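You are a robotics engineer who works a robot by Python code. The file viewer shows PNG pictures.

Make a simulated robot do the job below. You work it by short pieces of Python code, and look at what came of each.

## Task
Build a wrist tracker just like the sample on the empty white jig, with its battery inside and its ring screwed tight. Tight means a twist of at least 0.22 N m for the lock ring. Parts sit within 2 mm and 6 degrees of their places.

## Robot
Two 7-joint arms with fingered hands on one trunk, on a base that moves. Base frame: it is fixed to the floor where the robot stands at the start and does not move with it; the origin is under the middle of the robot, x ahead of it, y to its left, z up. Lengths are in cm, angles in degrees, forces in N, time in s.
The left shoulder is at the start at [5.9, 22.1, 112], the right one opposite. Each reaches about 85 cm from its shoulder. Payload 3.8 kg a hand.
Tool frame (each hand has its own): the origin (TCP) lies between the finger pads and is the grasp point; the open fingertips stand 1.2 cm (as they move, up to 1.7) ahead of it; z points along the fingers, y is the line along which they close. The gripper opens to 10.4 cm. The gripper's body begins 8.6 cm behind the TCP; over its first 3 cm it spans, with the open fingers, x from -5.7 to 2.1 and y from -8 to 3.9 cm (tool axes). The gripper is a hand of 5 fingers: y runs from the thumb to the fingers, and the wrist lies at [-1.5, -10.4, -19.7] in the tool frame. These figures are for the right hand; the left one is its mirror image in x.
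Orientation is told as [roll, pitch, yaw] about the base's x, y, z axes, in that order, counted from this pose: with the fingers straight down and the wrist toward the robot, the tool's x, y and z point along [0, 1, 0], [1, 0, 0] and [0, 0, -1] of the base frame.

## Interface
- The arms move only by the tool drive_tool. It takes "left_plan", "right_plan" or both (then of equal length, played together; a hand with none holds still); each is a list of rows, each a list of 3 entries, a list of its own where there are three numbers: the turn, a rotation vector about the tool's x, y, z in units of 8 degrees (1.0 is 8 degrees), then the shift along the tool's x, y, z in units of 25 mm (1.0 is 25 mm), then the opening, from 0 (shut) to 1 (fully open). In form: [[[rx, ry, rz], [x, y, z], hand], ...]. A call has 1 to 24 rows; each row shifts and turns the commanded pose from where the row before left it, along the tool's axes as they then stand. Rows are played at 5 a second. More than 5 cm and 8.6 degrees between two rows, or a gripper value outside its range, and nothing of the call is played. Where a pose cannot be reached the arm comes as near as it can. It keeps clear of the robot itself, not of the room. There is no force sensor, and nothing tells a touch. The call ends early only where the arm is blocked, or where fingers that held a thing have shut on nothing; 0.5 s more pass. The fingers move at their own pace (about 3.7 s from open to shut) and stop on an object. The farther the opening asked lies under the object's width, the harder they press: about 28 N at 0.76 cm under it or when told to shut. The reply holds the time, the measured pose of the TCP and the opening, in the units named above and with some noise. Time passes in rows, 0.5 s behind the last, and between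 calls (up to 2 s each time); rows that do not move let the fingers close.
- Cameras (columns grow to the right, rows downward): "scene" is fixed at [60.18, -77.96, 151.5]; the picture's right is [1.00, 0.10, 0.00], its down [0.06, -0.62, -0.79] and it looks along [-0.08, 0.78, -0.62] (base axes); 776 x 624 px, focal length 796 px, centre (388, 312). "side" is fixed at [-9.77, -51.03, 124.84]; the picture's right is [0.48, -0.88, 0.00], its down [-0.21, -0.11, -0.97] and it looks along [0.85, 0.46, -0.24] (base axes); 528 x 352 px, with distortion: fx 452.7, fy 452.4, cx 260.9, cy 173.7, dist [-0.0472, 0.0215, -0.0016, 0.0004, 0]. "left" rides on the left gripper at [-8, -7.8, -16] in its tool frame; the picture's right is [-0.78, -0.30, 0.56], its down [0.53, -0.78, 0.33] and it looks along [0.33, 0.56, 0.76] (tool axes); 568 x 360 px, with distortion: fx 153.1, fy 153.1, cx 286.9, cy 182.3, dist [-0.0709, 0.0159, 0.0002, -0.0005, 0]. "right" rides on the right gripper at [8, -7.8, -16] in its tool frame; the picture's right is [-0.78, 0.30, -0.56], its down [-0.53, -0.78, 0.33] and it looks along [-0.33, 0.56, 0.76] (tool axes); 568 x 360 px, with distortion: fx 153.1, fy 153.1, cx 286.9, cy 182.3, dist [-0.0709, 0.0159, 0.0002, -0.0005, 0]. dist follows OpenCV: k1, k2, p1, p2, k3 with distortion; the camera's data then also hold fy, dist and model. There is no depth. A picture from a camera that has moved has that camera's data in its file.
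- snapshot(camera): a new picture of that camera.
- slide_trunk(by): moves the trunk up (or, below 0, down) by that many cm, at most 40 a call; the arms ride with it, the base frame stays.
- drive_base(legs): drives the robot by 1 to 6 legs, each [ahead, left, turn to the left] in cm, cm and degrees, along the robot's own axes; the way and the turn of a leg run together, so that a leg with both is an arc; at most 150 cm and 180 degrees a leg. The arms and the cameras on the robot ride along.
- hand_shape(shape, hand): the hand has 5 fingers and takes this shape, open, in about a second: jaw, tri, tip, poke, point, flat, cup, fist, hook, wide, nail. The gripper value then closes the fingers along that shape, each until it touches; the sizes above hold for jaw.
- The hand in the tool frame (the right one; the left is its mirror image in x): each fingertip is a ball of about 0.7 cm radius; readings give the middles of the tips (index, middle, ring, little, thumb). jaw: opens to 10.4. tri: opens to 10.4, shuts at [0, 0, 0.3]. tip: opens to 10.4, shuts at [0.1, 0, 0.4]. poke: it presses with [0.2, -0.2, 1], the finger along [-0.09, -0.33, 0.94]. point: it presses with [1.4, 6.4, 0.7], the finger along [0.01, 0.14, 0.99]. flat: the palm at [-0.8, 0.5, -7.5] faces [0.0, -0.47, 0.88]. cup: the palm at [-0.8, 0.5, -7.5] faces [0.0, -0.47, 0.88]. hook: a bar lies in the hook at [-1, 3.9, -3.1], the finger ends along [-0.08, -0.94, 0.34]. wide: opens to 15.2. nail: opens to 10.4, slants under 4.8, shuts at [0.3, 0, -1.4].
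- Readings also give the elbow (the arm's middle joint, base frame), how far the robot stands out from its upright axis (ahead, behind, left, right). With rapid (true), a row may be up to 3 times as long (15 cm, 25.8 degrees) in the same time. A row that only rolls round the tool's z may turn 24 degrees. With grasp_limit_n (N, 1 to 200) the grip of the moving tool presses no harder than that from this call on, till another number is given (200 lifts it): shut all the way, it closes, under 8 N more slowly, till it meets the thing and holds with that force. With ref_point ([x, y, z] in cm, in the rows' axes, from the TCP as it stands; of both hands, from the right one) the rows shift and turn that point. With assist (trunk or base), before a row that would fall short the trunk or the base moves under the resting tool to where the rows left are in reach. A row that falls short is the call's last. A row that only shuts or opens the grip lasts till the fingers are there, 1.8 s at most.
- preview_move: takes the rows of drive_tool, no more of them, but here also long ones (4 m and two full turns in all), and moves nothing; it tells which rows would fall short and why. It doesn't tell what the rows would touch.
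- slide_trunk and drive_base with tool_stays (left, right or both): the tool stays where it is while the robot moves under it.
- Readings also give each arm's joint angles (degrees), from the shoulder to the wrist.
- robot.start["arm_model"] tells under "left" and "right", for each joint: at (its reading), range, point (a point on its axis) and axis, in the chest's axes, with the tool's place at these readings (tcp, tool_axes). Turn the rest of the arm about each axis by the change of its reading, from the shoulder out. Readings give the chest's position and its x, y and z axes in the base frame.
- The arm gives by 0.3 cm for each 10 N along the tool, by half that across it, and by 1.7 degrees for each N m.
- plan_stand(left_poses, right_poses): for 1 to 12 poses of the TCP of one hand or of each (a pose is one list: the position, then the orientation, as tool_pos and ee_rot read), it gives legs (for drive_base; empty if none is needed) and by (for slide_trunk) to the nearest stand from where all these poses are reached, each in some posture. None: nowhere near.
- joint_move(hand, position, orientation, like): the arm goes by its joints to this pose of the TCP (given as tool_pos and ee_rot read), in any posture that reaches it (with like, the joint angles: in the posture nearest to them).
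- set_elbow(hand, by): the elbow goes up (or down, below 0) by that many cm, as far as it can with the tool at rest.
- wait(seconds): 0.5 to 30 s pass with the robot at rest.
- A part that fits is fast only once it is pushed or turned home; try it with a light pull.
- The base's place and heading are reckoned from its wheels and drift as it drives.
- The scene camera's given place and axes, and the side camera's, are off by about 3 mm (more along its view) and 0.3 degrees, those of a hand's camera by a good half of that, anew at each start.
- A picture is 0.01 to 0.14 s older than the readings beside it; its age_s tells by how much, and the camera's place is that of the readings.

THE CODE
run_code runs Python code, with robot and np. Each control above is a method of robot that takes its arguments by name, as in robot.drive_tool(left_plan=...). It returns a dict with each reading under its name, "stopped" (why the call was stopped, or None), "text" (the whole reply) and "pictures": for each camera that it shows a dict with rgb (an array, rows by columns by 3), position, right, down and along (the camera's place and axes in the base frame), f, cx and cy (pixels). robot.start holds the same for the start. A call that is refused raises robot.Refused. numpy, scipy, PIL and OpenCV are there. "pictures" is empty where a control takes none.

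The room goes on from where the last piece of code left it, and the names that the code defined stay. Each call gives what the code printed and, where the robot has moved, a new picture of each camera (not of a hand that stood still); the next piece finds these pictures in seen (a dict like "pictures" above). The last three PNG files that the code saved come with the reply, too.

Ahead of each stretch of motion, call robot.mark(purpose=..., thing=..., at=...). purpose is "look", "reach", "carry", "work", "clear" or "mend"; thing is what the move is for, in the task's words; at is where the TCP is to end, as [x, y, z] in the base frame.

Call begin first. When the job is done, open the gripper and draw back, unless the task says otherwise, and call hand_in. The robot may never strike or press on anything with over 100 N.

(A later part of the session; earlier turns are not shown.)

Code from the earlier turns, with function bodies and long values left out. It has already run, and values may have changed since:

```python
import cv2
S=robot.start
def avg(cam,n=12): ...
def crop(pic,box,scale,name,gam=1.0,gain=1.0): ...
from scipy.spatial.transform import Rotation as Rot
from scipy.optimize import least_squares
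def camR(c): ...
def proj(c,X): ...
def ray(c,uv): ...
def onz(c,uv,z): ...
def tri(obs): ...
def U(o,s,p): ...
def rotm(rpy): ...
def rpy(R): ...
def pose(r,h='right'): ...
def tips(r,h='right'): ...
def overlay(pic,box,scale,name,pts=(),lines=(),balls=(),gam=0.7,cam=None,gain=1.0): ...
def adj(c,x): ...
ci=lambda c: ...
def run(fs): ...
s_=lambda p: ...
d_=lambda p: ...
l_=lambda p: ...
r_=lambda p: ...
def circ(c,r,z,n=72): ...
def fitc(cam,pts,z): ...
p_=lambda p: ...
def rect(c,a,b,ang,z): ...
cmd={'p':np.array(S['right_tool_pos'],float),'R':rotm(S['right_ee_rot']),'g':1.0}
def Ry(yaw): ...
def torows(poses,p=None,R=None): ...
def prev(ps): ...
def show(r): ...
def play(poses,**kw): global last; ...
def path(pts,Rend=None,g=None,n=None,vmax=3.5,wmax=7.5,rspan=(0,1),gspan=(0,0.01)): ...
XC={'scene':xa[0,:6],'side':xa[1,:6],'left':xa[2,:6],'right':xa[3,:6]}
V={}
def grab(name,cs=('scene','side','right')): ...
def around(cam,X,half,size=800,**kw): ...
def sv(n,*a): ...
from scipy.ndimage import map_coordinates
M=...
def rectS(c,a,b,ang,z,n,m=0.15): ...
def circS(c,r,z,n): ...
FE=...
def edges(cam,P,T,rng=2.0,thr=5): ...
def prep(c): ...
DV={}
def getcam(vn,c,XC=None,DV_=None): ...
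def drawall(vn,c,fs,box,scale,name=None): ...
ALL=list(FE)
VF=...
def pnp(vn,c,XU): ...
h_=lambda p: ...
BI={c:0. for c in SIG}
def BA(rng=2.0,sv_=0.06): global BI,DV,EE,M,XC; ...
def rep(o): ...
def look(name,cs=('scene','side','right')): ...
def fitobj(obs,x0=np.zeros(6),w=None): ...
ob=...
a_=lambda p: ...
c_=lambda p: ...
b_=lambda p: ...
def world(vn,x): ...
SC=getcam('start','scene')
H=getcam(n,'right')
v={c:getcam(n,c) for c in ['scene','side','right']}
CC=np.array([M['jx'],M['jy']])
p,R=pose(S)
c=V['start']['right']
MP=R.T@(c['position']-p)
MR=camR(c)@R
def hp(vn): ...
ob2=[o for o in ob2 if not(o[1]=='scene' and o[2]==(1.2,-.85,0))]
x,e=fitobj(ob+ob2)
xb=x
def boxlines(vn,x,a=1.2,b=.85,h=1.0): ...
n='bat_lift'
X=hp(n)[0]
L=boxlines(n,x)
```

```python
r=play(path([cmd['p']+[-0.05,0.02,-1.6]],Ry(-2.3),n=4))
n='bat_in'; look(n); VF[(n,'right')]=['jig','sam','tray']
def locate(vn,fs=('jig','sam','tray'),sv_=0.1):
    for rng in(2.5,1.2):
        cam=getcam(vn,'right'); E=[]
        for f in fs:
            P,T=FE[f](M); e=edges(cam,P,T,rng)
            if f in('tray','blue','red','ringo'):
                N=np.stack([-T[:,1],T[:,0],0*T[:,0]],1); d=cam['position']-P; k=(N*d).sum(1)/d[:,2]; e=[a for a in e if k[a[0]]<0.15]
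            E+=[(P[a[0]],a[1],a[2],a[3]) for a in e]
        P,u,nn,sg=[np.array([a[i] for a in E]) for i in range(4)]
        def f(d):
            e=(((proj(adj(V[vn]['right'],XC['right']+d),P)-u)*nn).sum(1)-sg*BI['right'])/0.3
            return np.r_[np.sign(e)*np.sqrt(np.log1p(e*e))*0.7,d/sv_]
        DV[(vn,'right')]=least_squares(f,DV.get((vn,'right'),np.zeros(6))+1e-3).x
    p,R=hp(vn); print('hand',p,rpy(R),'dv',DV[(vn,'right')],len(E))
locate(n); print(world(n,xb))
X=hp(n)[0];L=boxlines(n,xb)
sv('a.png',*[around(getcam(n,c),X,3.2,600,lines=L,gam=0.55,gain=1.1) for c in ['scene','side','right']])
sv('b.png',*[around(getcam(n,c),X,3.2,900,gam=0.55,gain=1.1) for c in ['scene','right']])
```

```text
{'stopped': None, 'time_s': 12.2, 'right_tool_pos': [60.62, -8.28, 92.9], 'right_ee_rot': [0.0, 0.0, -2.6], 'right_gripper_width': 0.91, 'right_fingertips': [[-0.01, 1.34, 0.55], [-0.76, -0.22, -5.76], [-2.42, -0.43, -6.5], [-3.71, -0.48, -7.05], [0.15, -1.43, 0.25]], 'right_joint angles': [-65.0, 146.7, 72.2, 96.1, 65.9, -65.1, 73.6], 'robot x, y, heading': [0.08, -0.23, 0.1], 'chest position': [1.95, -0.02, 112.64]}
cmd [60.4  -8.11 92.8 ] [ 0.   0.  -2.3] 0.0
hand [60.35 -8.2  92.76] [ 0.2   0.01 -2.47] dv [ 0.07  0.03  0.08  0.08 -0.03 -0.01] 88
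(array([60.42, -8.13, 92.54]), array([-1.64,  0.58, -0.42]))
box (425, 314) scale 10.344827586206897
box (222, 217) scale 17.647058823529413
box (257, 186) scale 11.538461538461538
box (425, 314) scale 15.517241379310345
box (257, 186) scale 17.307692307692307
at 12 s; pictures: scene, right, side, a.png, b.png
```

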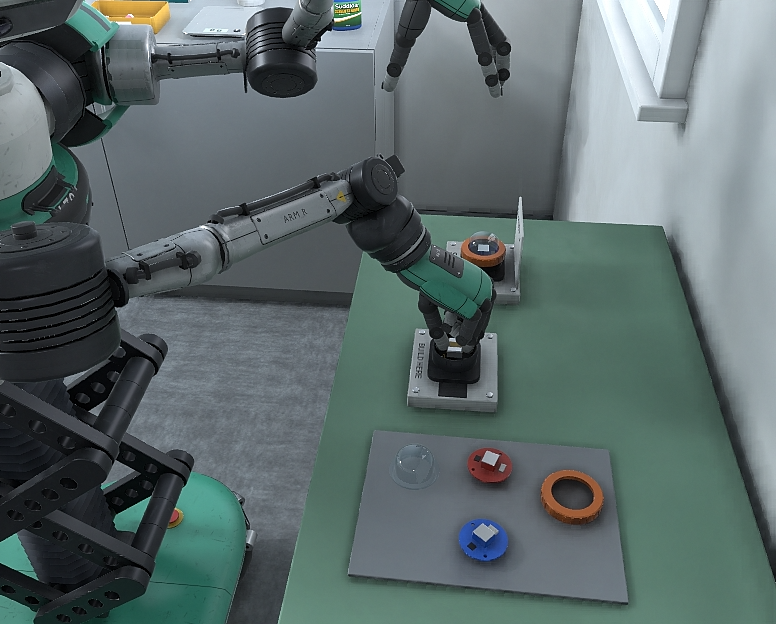

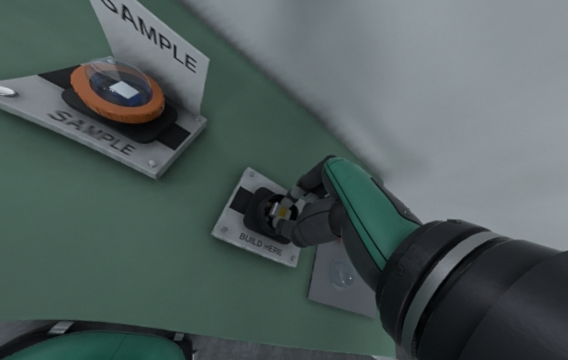

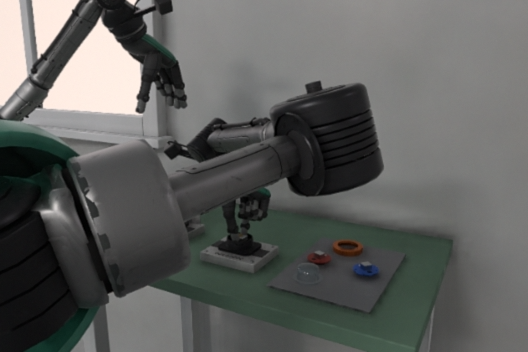

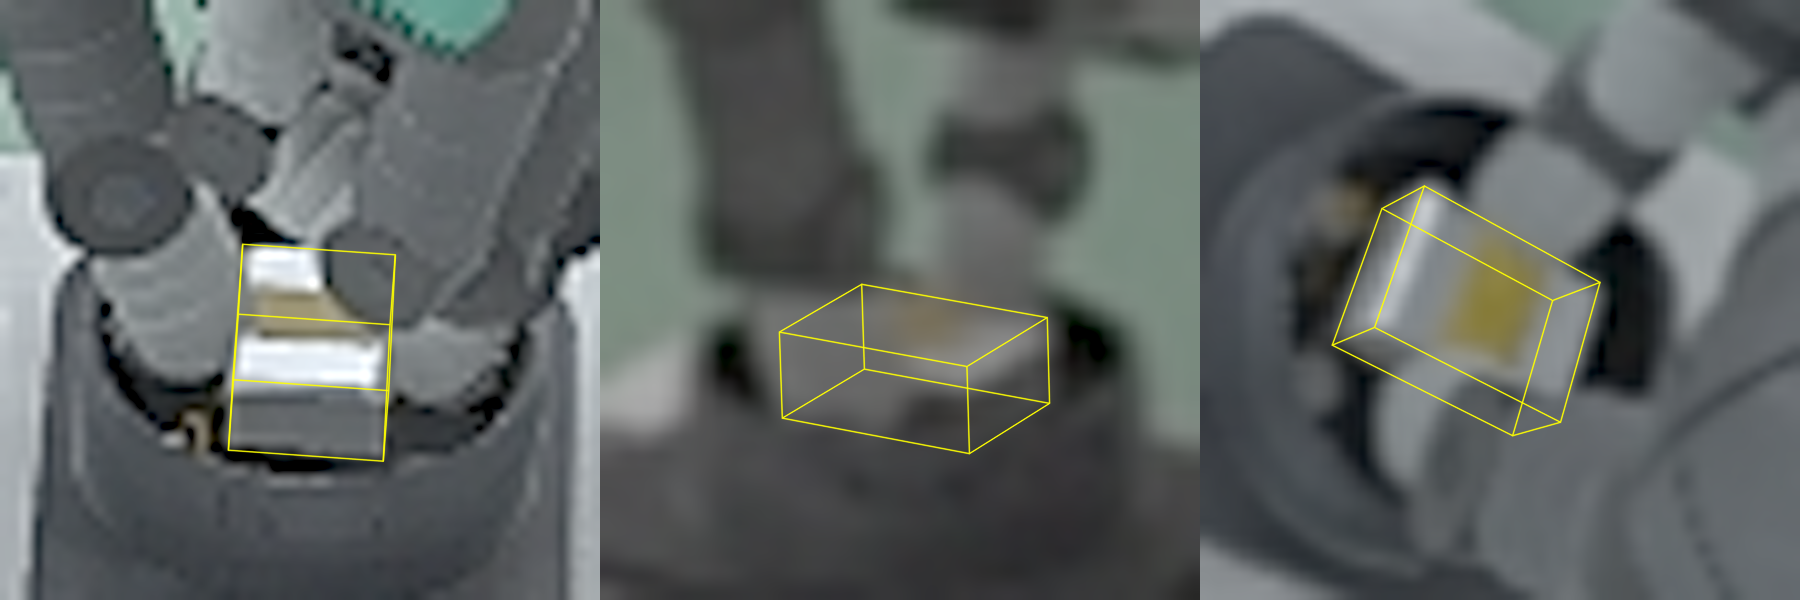

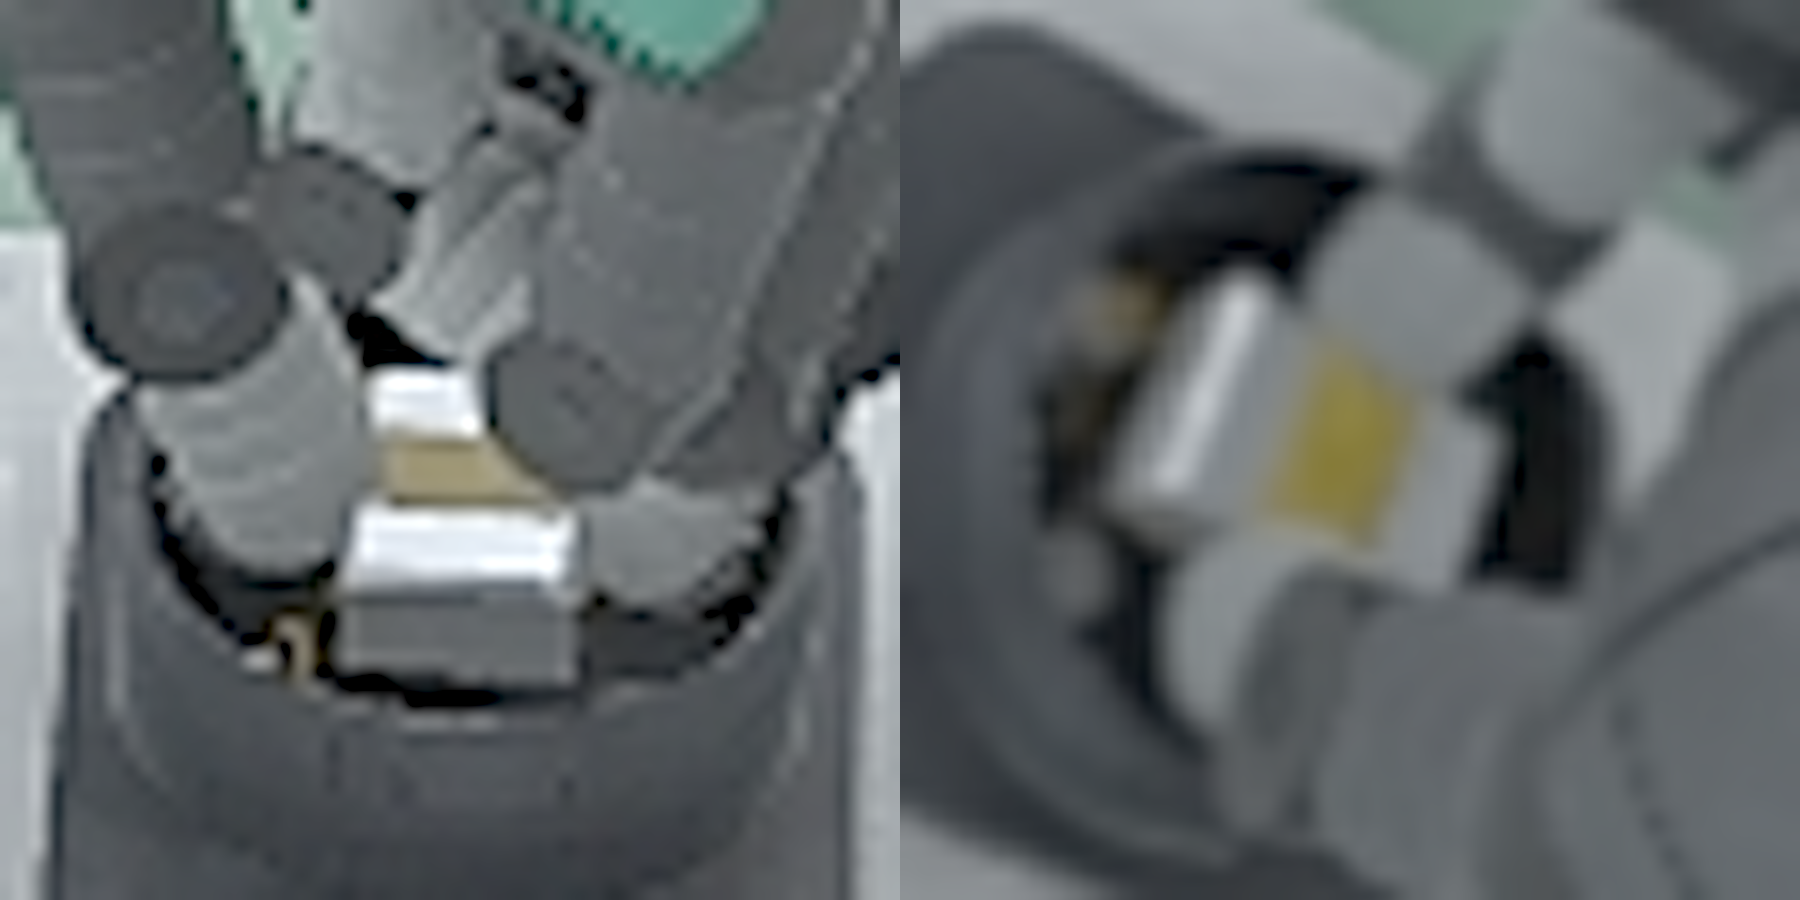

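```python
p=cmd['p']+[0.02,0.05,-0.25]; R=cmd['R']
robot.mark(purpose='carry',thing='battery',at=[float(a) for a in p])
r=play([((p+cmd['p'])/2,R,0.0),(p,R,0.0)])
n='bat_in2'; look(n); locate(n); print(world(n,xb))
X=hp(n)[0];L=boxlines(n,xb)
sv('a.png',*[around(getcam(n,c),X,3.2,600,lines=L,gam=0.55,gain=1.1) for c in ['scene','side','right']])
```

```text
{'stopped': None, 'time_s': 12.9, 'right_tool_pos': [60.42, -8.17, 92.52], 'right_ee_rot': [0.0, 0.0, -2.6], 'right_gripper_width': 0.91, 'right_fingertips': [[-0.01, 1.34, 0.55], [-0.76, -0.22, -5.76], [-2.42, -0.43, -6.5], [-3.71, -0.48, -7.05], [0.15, -1.43, 0.25]], 'right_joint angles': [-65.3, 146.8, 72.0, 96.2, 65.5, -64.9, 74.0], 'robot x, y, heading': [0.08, -0.23, 0.1], 'chest position': [1.96, -0.02, 112.64]}
cmd [60.42 -8.06 92.55] [ 0.   0.  -2.3] 0.0
hand [60.3  -8.13 92.44] [ 0.23  0.06 -2.46] dv [ 0.02  0.01  0.05  0.04  0.02 -0.1 ] 82
(array([60.37, -8.06, 92.22]), array([-1.61,  0.63, -0.41]))
box (425, 316) scale 10.344827586206897
box (222, 219) scale 17.647058823529413
box (257, 186) scale 11.538461538461538
at 13 s; pictures: scene, right, side, a.png
```

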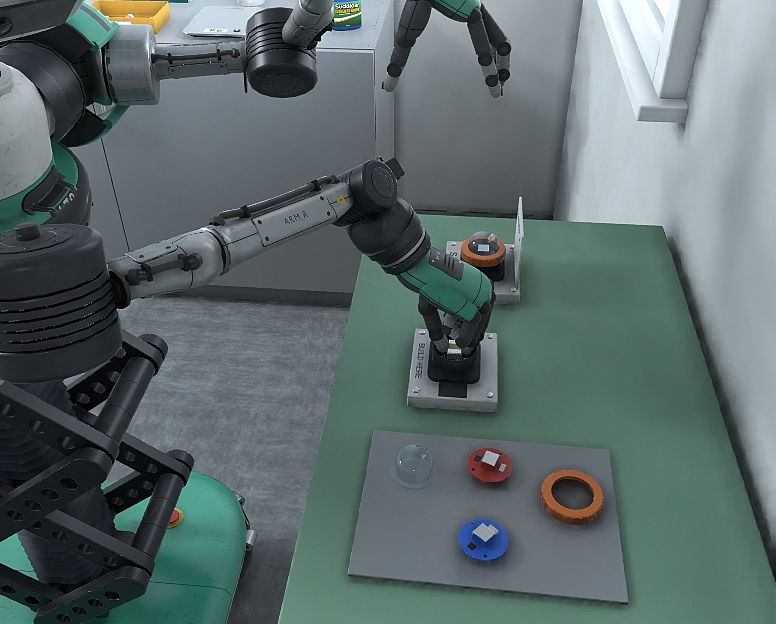

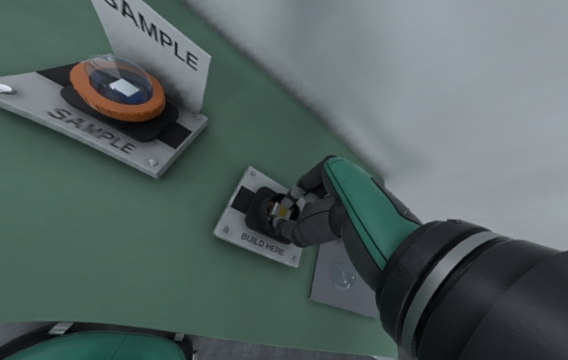

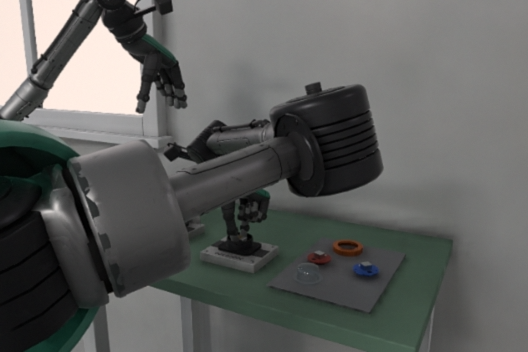

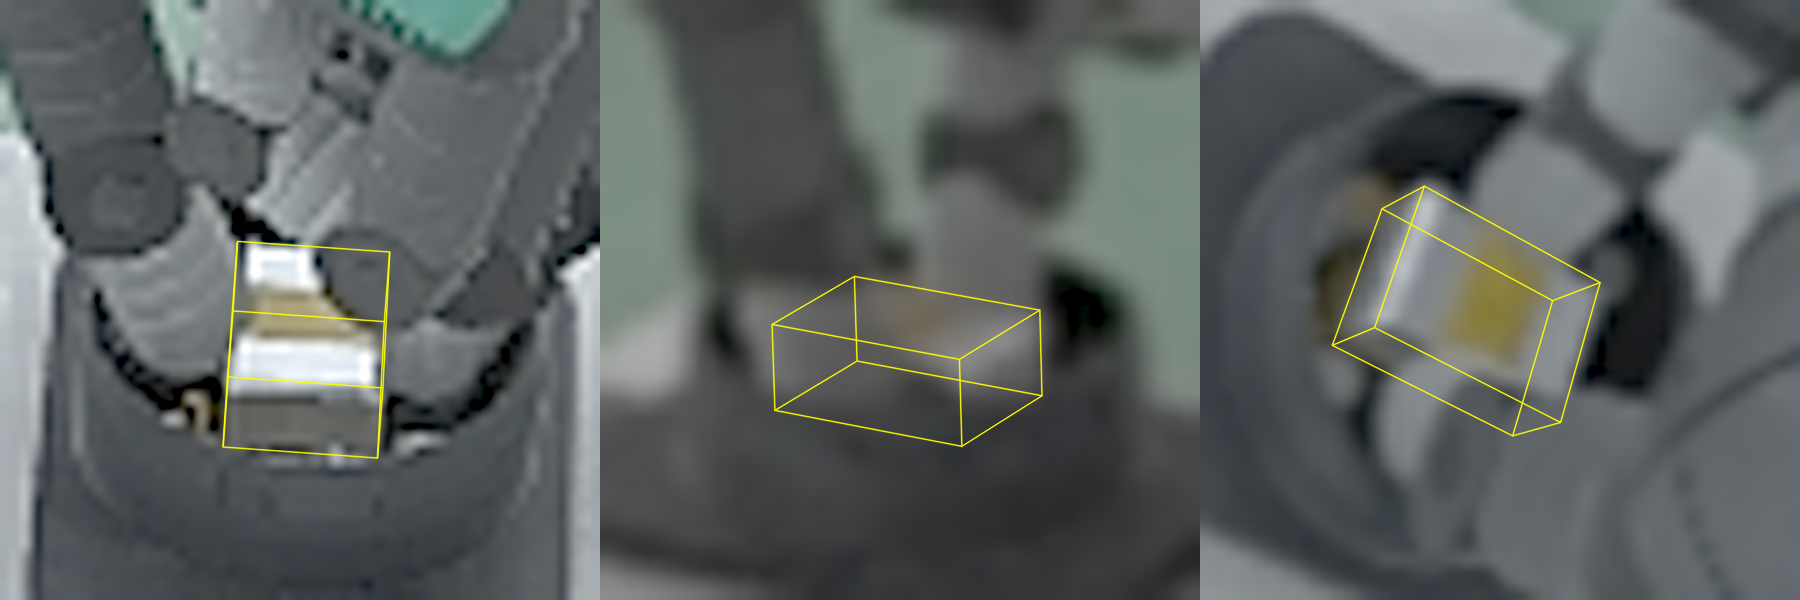

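```python
p=cmd['p']+[0.05,0.0,-0.33]; R=cmd['R']
robot.mark(purpose='carry',thing='battery',at=[float(a) for a in p])
r=play([((p+cmd['p'])/2,R,0.0),(p,R,0.0)])
n='bat_in3'; look(n); locate(n); print(world(n,xb))
X=hp(n)[0];L=boxlines(n,xb)
sv('a.png',*[around(getcam(n,c),X,3.2,600,lines=L,gam=0.55,gain=1.1) for c in ['scene','side','right']])
```

```text
{'stopped': None, 'time_s': 13.6, 'right_tool_pos': [60.54, -8.1, 92.26], 'right_ee_rot': [0.0, 0.0, -2.6], 'right_gripper_width': 0.91, 'right_fingertips': [[-0.01, 1.34, 0.55], [-0.76, -0.22, -5.76], [-2.42, -0.43, -6.5], [-3.71, -0.48, -7.05], [-0.03, -1.42, 0.23]], 'right_joint angles': [-66.3, 146.7, 72.9, 96.0, 64.7, -65.3, 73.8], 'robot x, y, heading': [0.08, -0.23, 0.1], 'chest position': [1.96, -0.02, 112.65]}
cmd [60.47 -8.06 92.22] [ 0.   0.  -2.3] 0.0
hand [60.36 -8.14 92.23] [ 0.12  0.08 -2.46] dv [ 0.05  0.13 -0.04 -0.01  0.02 -0.09] 76
(array([60.43, -8.08, 92.  ]), array([-1.72,  0.66, -0.41]))
box (426, 318) scale 10.714285714285714
box (222, 220) scale 17.647058823529413
box (257, 186) scale 11.538461538461538
at 14 s; pictures: scene, side, a.png
```

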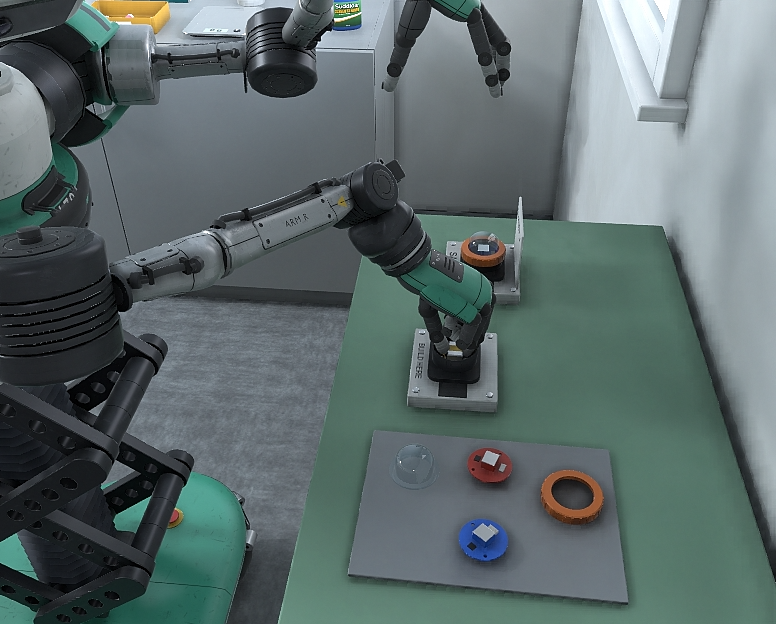

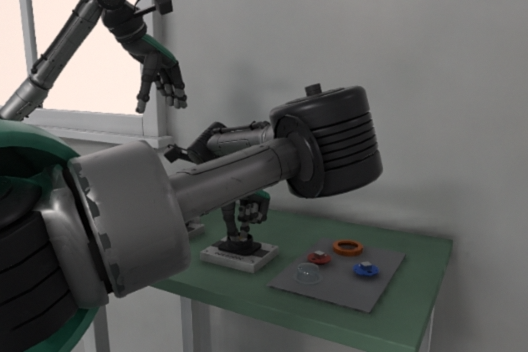

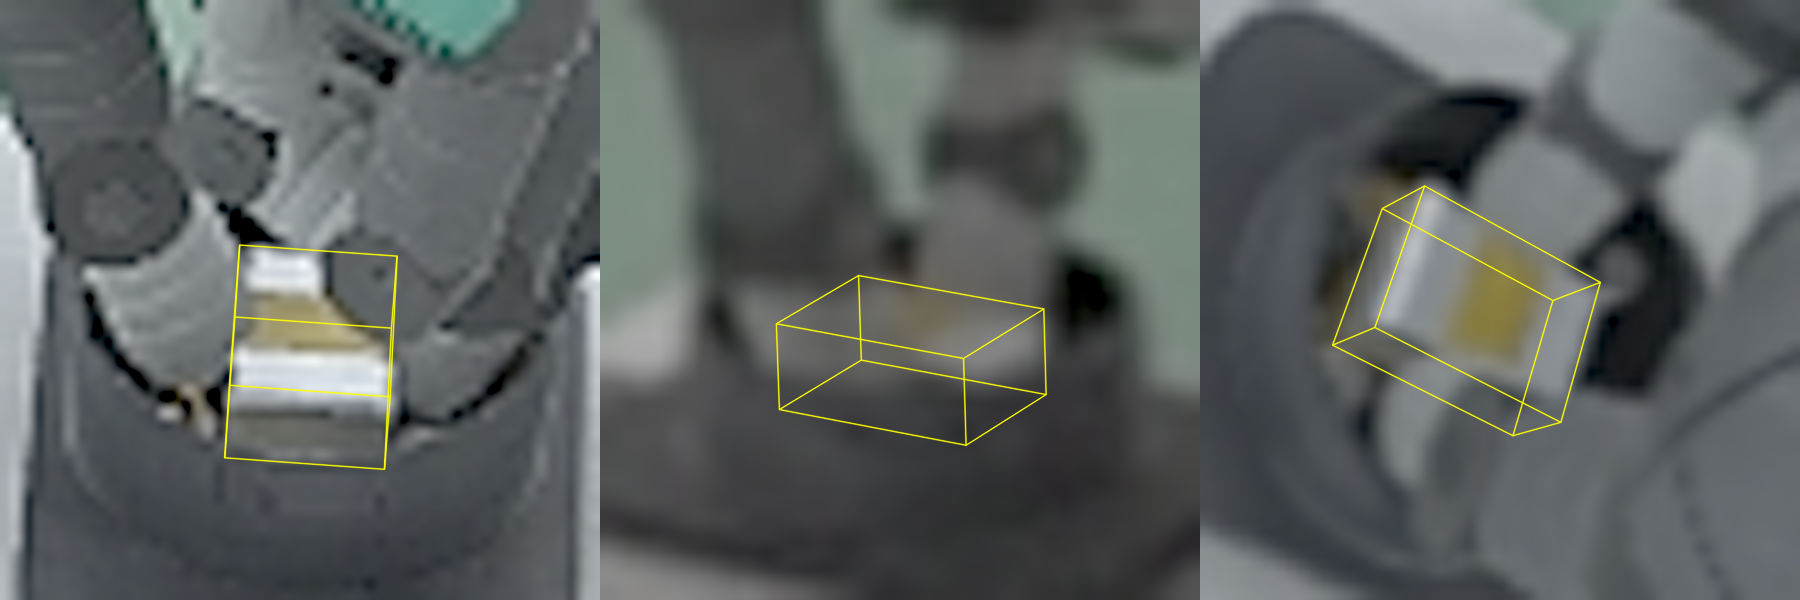

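```python
p=cmd['p']+[0.0,0.02,-0.4]; R=cmd['R']
robot.mark(purpose='work',thing='battery',at=[float(a) for a in p])
r=play([((p+cmd['p'])/2,R,0.0),(p,R,0.0)])
n='bat_in4'; look(n); locate(n); print(world(n,xb))
X=hp(n)[0];L=boxlines(n,xb)
sv('a.png',*[around(getcam(n,c),X,3.2,600,lines=L,gam=0.55,gain=1.1) for c in ['scene','side','right']])
def shift(v1,v2,c,box):
    a=V[v1][c]['f32'].mean(2); b=V[v2][c]['f32'].mean(2); x0,y0,x1,y1=box
    a=cv2.GaussianBlur(a,(0,0),0.8); b=cv2.GaussianBlur(b,(0,0),0.8)
    yy,xx=np.mgrid[y0:y1,x0:x1]; t=a[y0:y1,x0:x1]; m=25
    cc=cv2.matchTemplate(b[y0-m:y1+m,x0-m:x1+m],t,cv2.TM_CCOEFF_NORMED); j=np.unravel_index(cc.argmax(),cc.shape)
    f=lambda d:(map_coordinates(b,[yy+d[1],xx+d[0]],order=3,output=float)*d[2]+d[3]-t).ravel()
    return least_squares(f,[j[1]-m+.01,j[0]-m+.01,1,0],loss='soft_l1',f_scale=3).x[:2]
for a,b in [('bat_over','bat_in'),('bat_in','bat_in2'),('bat_in2','bat_in3'),('bat_in3','bat_in4')]: print(shift(a,b,'scene',(430,255,475,290)))
```

```text
{'stopped': None, 'time_s': 14.2, 'right_tool_pos': [60.47, -8.1, 92.16], 'right_ee_rot': [0.0, -0.1, -2.6], 'right_gripper_width': 0.92, 'right_fingertips': [[-0.01, 1.34, 0.55], [-0.76, -0.22, -5.76], [-2.42, -0.43, -6.5], [-3.71, -0.48, -7.05], [-0.03, -1.42, 0.23]], 'right_joint angles': [-66.5, 146.7, 72.7, 96.0, 64.4, -65.0, 74.1], 'robot x, y, heading': [0.08, -0.23, 0.1], 'chest position': [1.89, -0.03, 112.66]}
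cmd [60.47 -8.04 91.82] [ 0.   0.  -2.3] 0.0
hand [60.34 -8.16 92.05] [ 0.17 -0.12 -2.52] dv [-0.03  0.06  0.07  0.07 -0.07 -0.1 ] 75
(array([60.42, -8.09, 91.83]), array([-1.68,  0.46, -0.47]))
box (426, 319) scale 10.714285714285714
box (222, 220) scale 17.647058823529413
box (257, 186) scale 11.538461538461538
[-0.65 11.71]
[-0.4   2.51]
[0.32 1.99]
[-0.25  1.45]
at 14 s; pictures: scene, side, a.png
```

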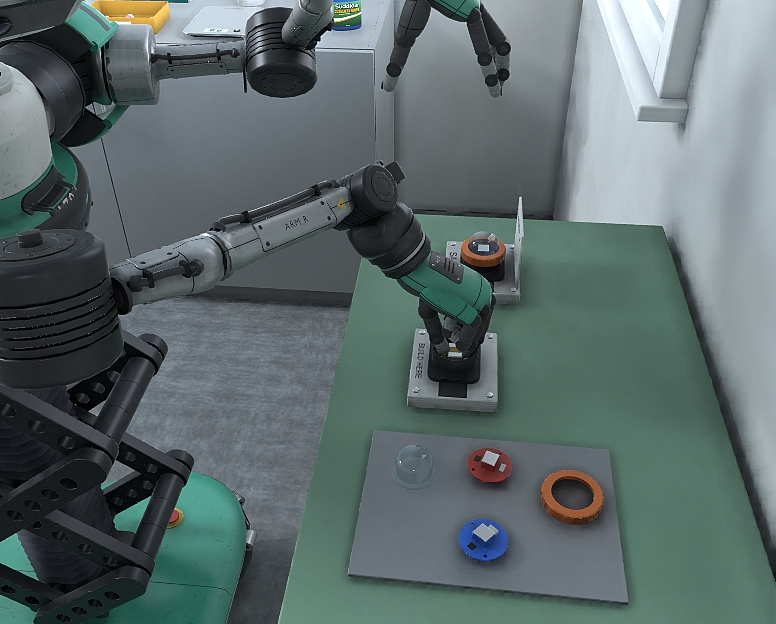

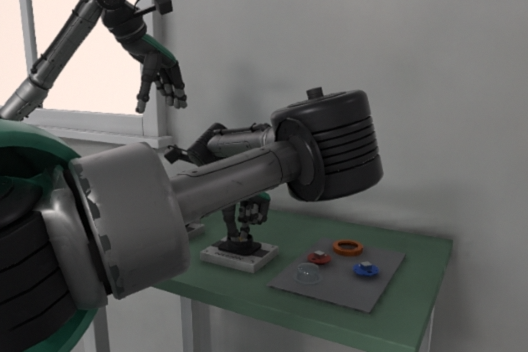

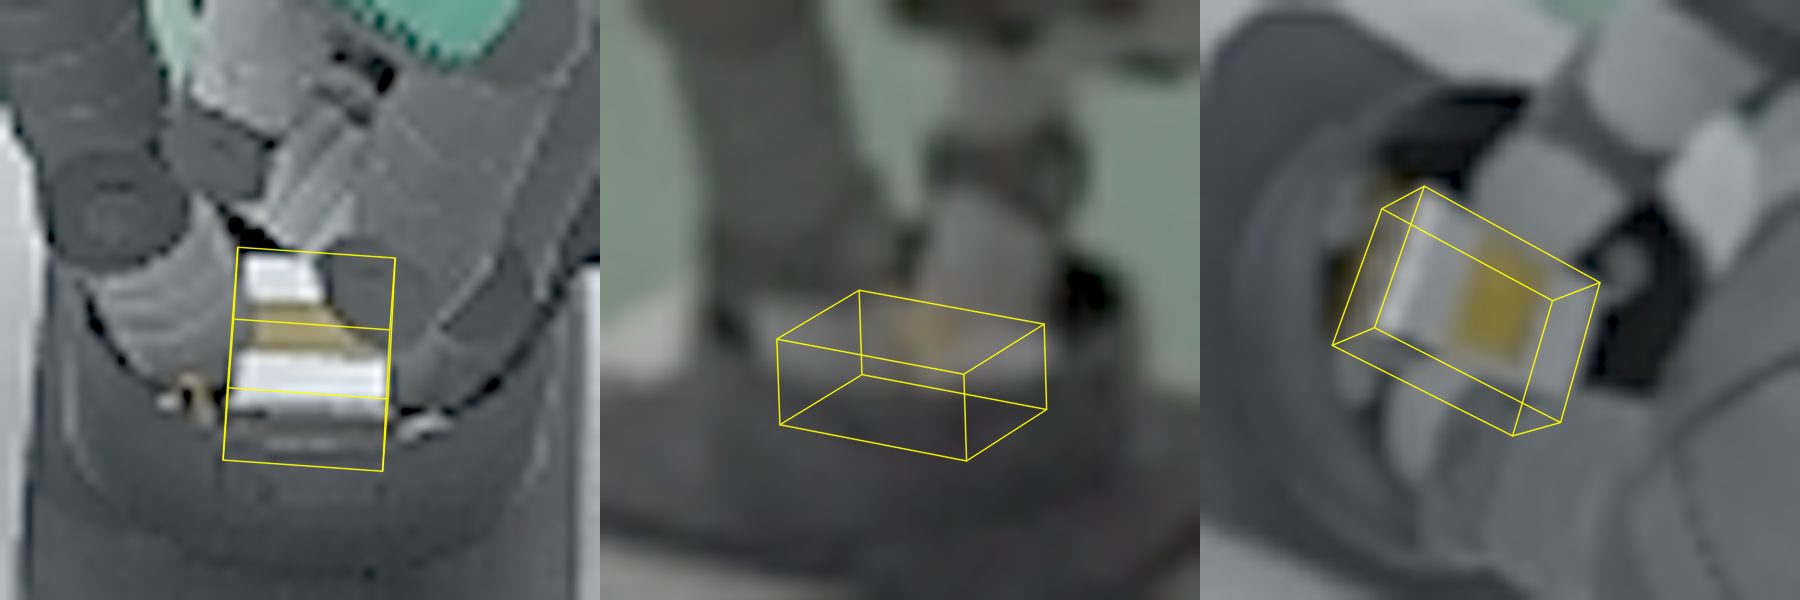

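```python
p=cmd['p'].copy(); R=cmd['R']
robot.mark(purpose='clear',thing='battery',at=[float(a) for a in p+[0,0,2.2]])
r=play([(p+[0,0,0.25],R,0.0),(p+[0,0,0.25],R,0.16),(p+[0,0,0.45],R,0.16),(p+[0,0,0.8],R,0.16),(p+[0,0,1.5],R,0.16),(p+[0,0,2.2],R,0.16)])
n='bat_rel'; look(n); locate(n)
L=[rect((60.43,-8.09),1.7,2.4,-0.3,91.55)]
sv('a.png',*[around(getcam(n,c),[*CC,92],3.2,600,lines=L,gam=0.55,gain=1.1) for c in ['scene','side','right']])
sv('b.png',*[around(getcam(n,c),[*CC,92],3.2,900,gam=0.55,gain=1.1) for c in ['scene','right']])
```

```text
{'stopped': None, 'time_s': 16.5, 'right_tool_pos': [60.57, -7.94, 94.07], 'right_ee_rot': [0.0, 0.0, -2.6], 'right_gripper_width': 1.77, 'right_fingertips': [[-0.02, 1.42, 0.31], [-0.86, -0.37, -4.89], [-2.5, -0.75, -5.6], [-3.57, -0.8, -6.2], [-0.01, -1.65, 0.26]], 'right_joint angles': [-64.5, 146.8, 73.5, 95.8, 66.8, -66.3, 72.6], 'robot x, y, heading': [0.08, -0.23, 0.1], 'chest position': [1.97, -0.03, 112.65]}
cmd [60.47 -8.04 94.02] [ 0.   0.  -2.3] 0.16
hand [60.48 -7.99 93.92] [ 0.29  0.05 -2.6 ] dv [ 0.14  0.13  0.05 -0.1   0.03  0.09] 93
box (427, 319) scale 10.714285714285714
box (222, 220) scale 17.647058823529413
box (251, 191) scale 12.0
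box (427, 319) scale 16.071428571428573
box (251, 191) scale 18.0
at 16 s; pictures: scene, right, side, a.png, b.png
```

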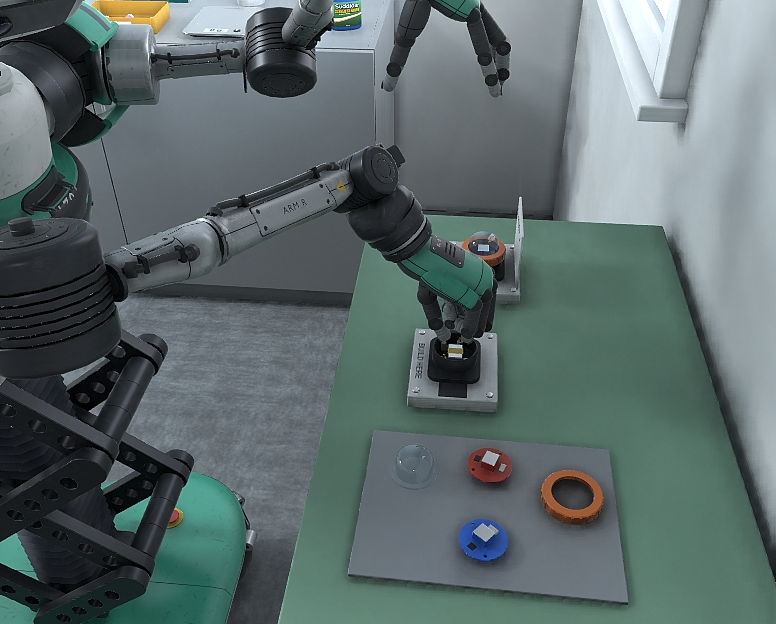

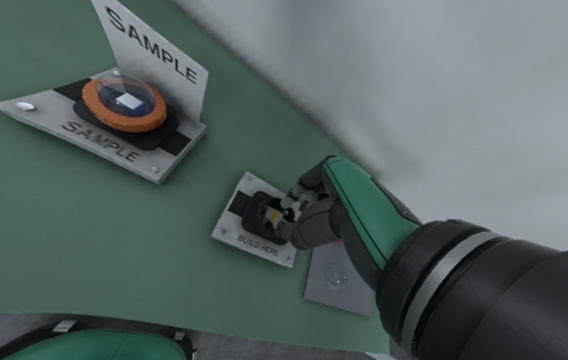

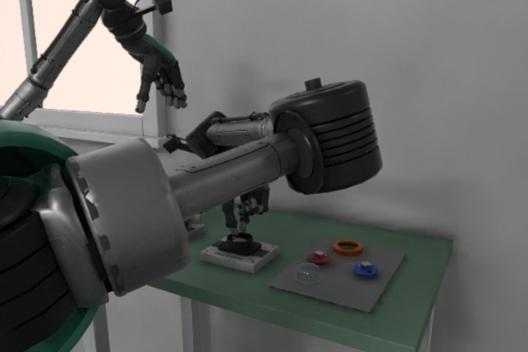

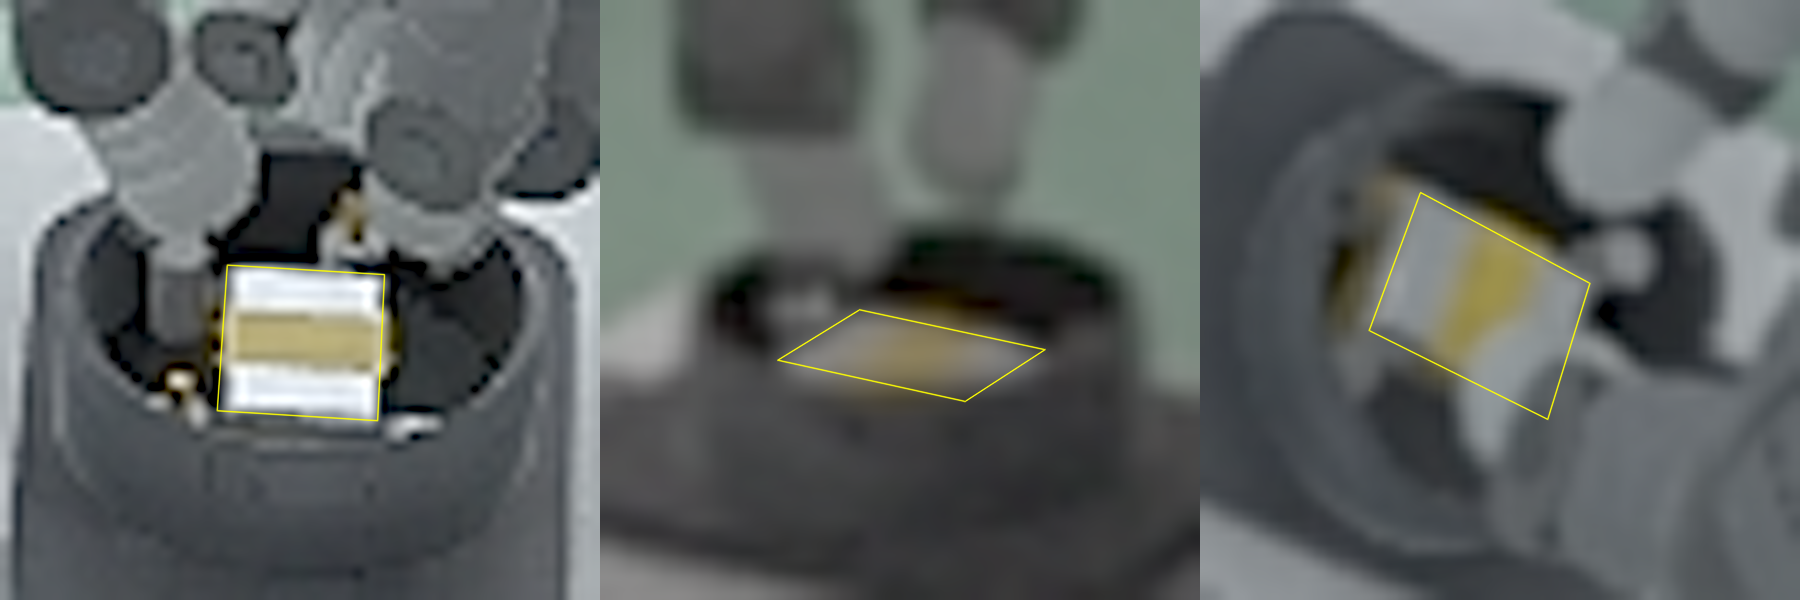

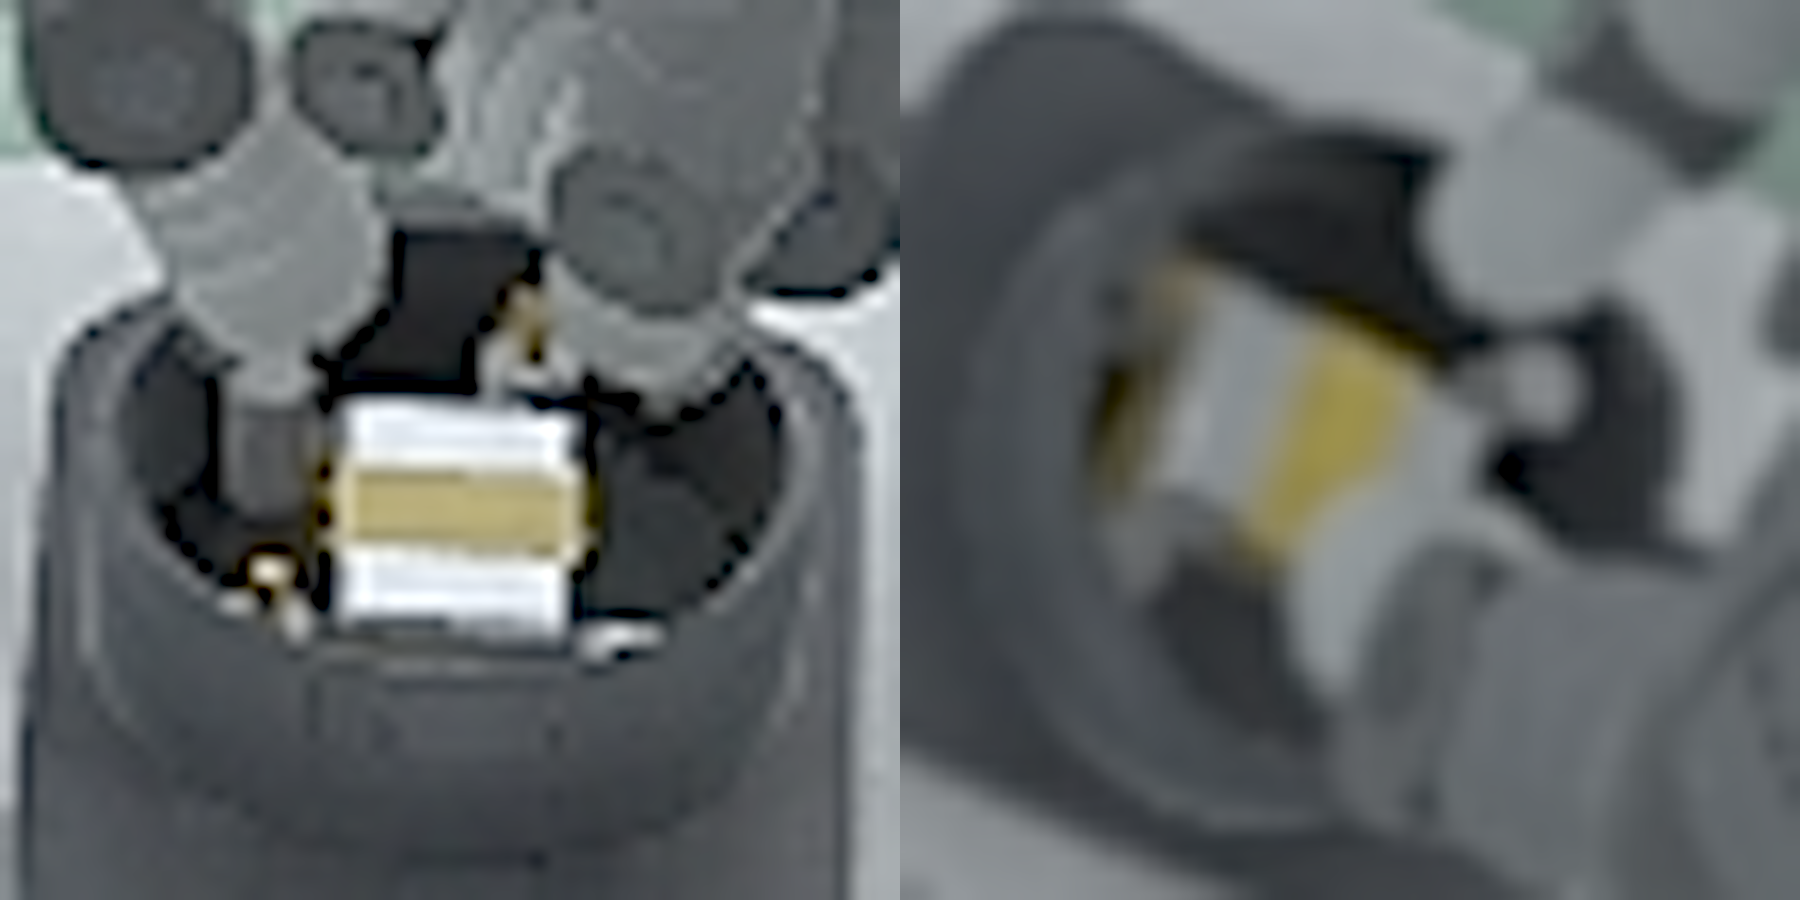

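```python
p=np.array([60.47,-8.1,94.0]); R=cmd['R']
robot.mark(purpose='work',thing='battery',at=[60.47,-8.1,92.5])
r=play([(p,R,0.0),(p-[0,0,0.2],R,0.0),(p-[0,0,0.45],R,0.0),(p-[0,0,0.7],R,0.0),(p-[0,0,1.0],R,0.0),(p-[0,0,1.3],R,0.0),(p-[0,0,1.5],R,0.0)],grasp_limit_n=10)
n='bat_press'; look(n); locate(n)
sv('a.png',*[around(getcam(n,c),[*CC,92],3.2,600,lines=L,gam=0.55,gain=1.1) for c in ['scene','side','right']])
```

```text
{'stopped': None, 'time_s': 19.0, 'right_tool_pos': [60.58, -8.05, 92.67], 'right_ee_rot': [0.0, 0.0, -2.6], 'right_gripper_width': 0.03, 'right_fingertips': [[0.22, 0.49, 0.42], [-0.98, -0.26, -5.32], [-2.55, -0.63, -6.17], [-3.56, -0.72, -6.55], [0.04, -0.61, 0.31]], 'right_joint angles': [-65.5, 146.9, 72.4, 95.9, 65.5, -65.1, 73.7], 'robot x, y, heading': [0.08, -0.23, 0.1], 'chest position': [1.92, -0.02, 112.66]}
cmd [60.47 -8.1  92.5 ] [ 0.   0.  -2.3] 0.0
hand [60.4  -8.1  92.59] [ 0.32 -0.07 -2.54] dv [ 0.12  0.16 -0.02 -0.01  0.   -0.01] 82
box (427, 319) scale 10.714285714285714
box (222, 220) scale 17.647058823529413
box (254, 187) scale 11.538461538461538
at 19 s; pictures: scene, right, side, a.png
```

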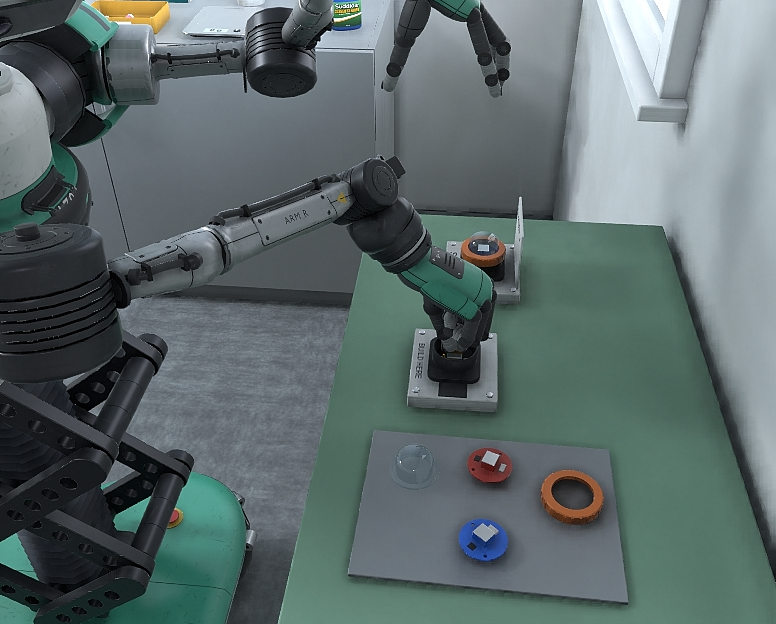

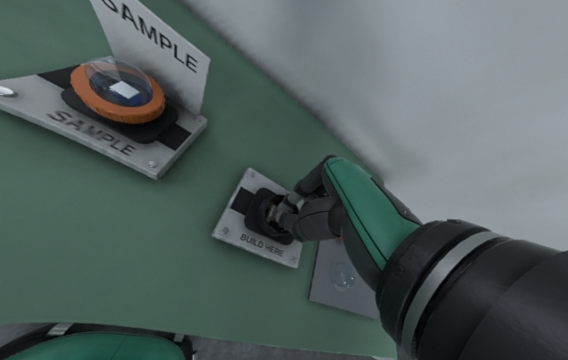

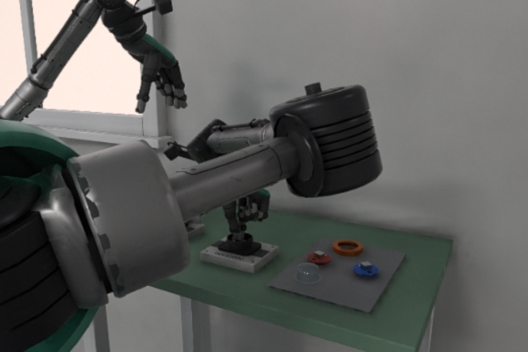

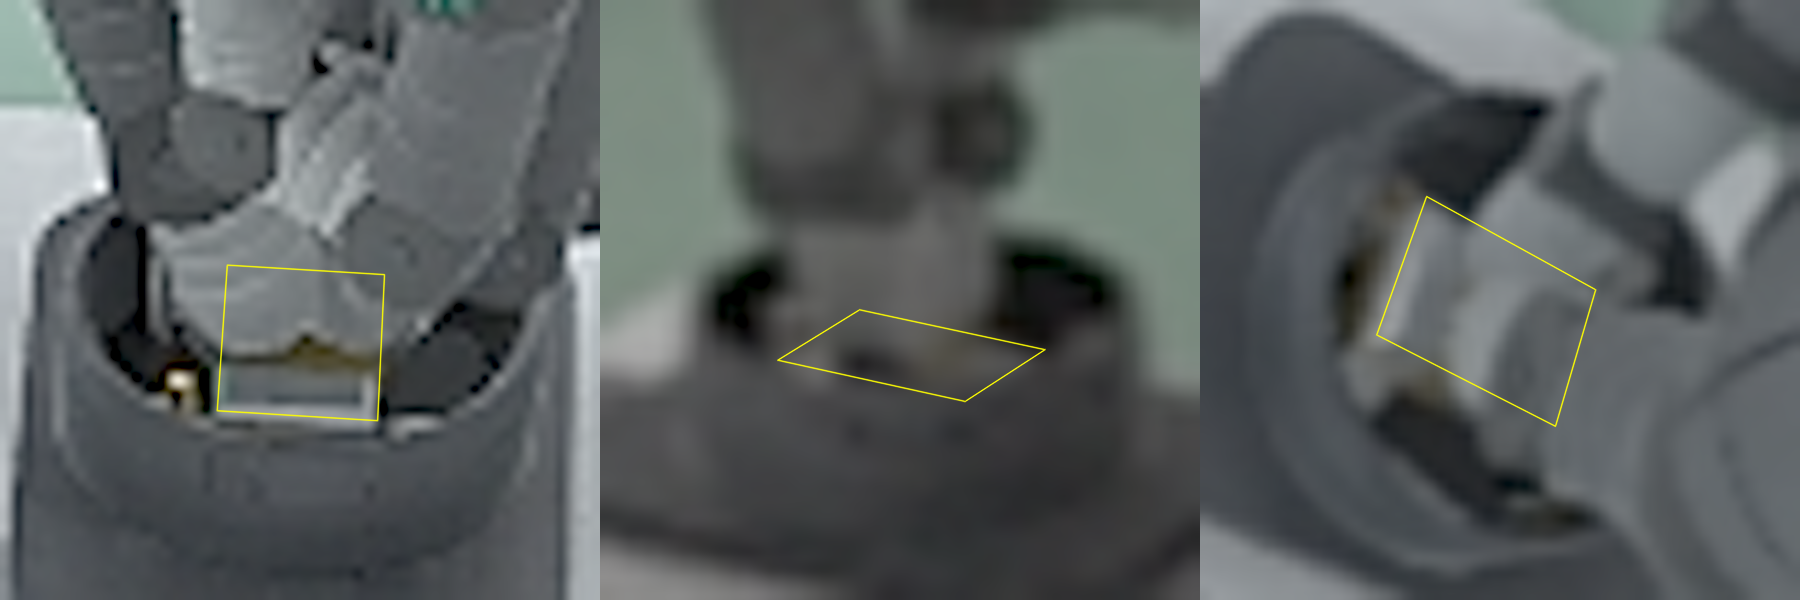

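```python
Eb=np.array([M['ex'],M['ey'],90]); Bb=np.array([M['bx'],M['by'],90])
sv('a.png',around(getcam('start','scene'),Eb,2.7,800),around(getcam('bat_down','right'),Eb,2.7,800,gain=1.2))
sv('b.png',around(getcam('bat_down','right'),Bb,2.7,800,gain=1.2),around(getcam('start','side'),Bb,2.7,800,gain=1.4))
```

```text
box (463, 434) scale 14.814814814814815
box (178, 149) scale 14.285714285714286
box (257, 143) scale 19.047619047619047
box (350, 250) scale 25.0
at 19 s; pictures: a.png, b.png
```

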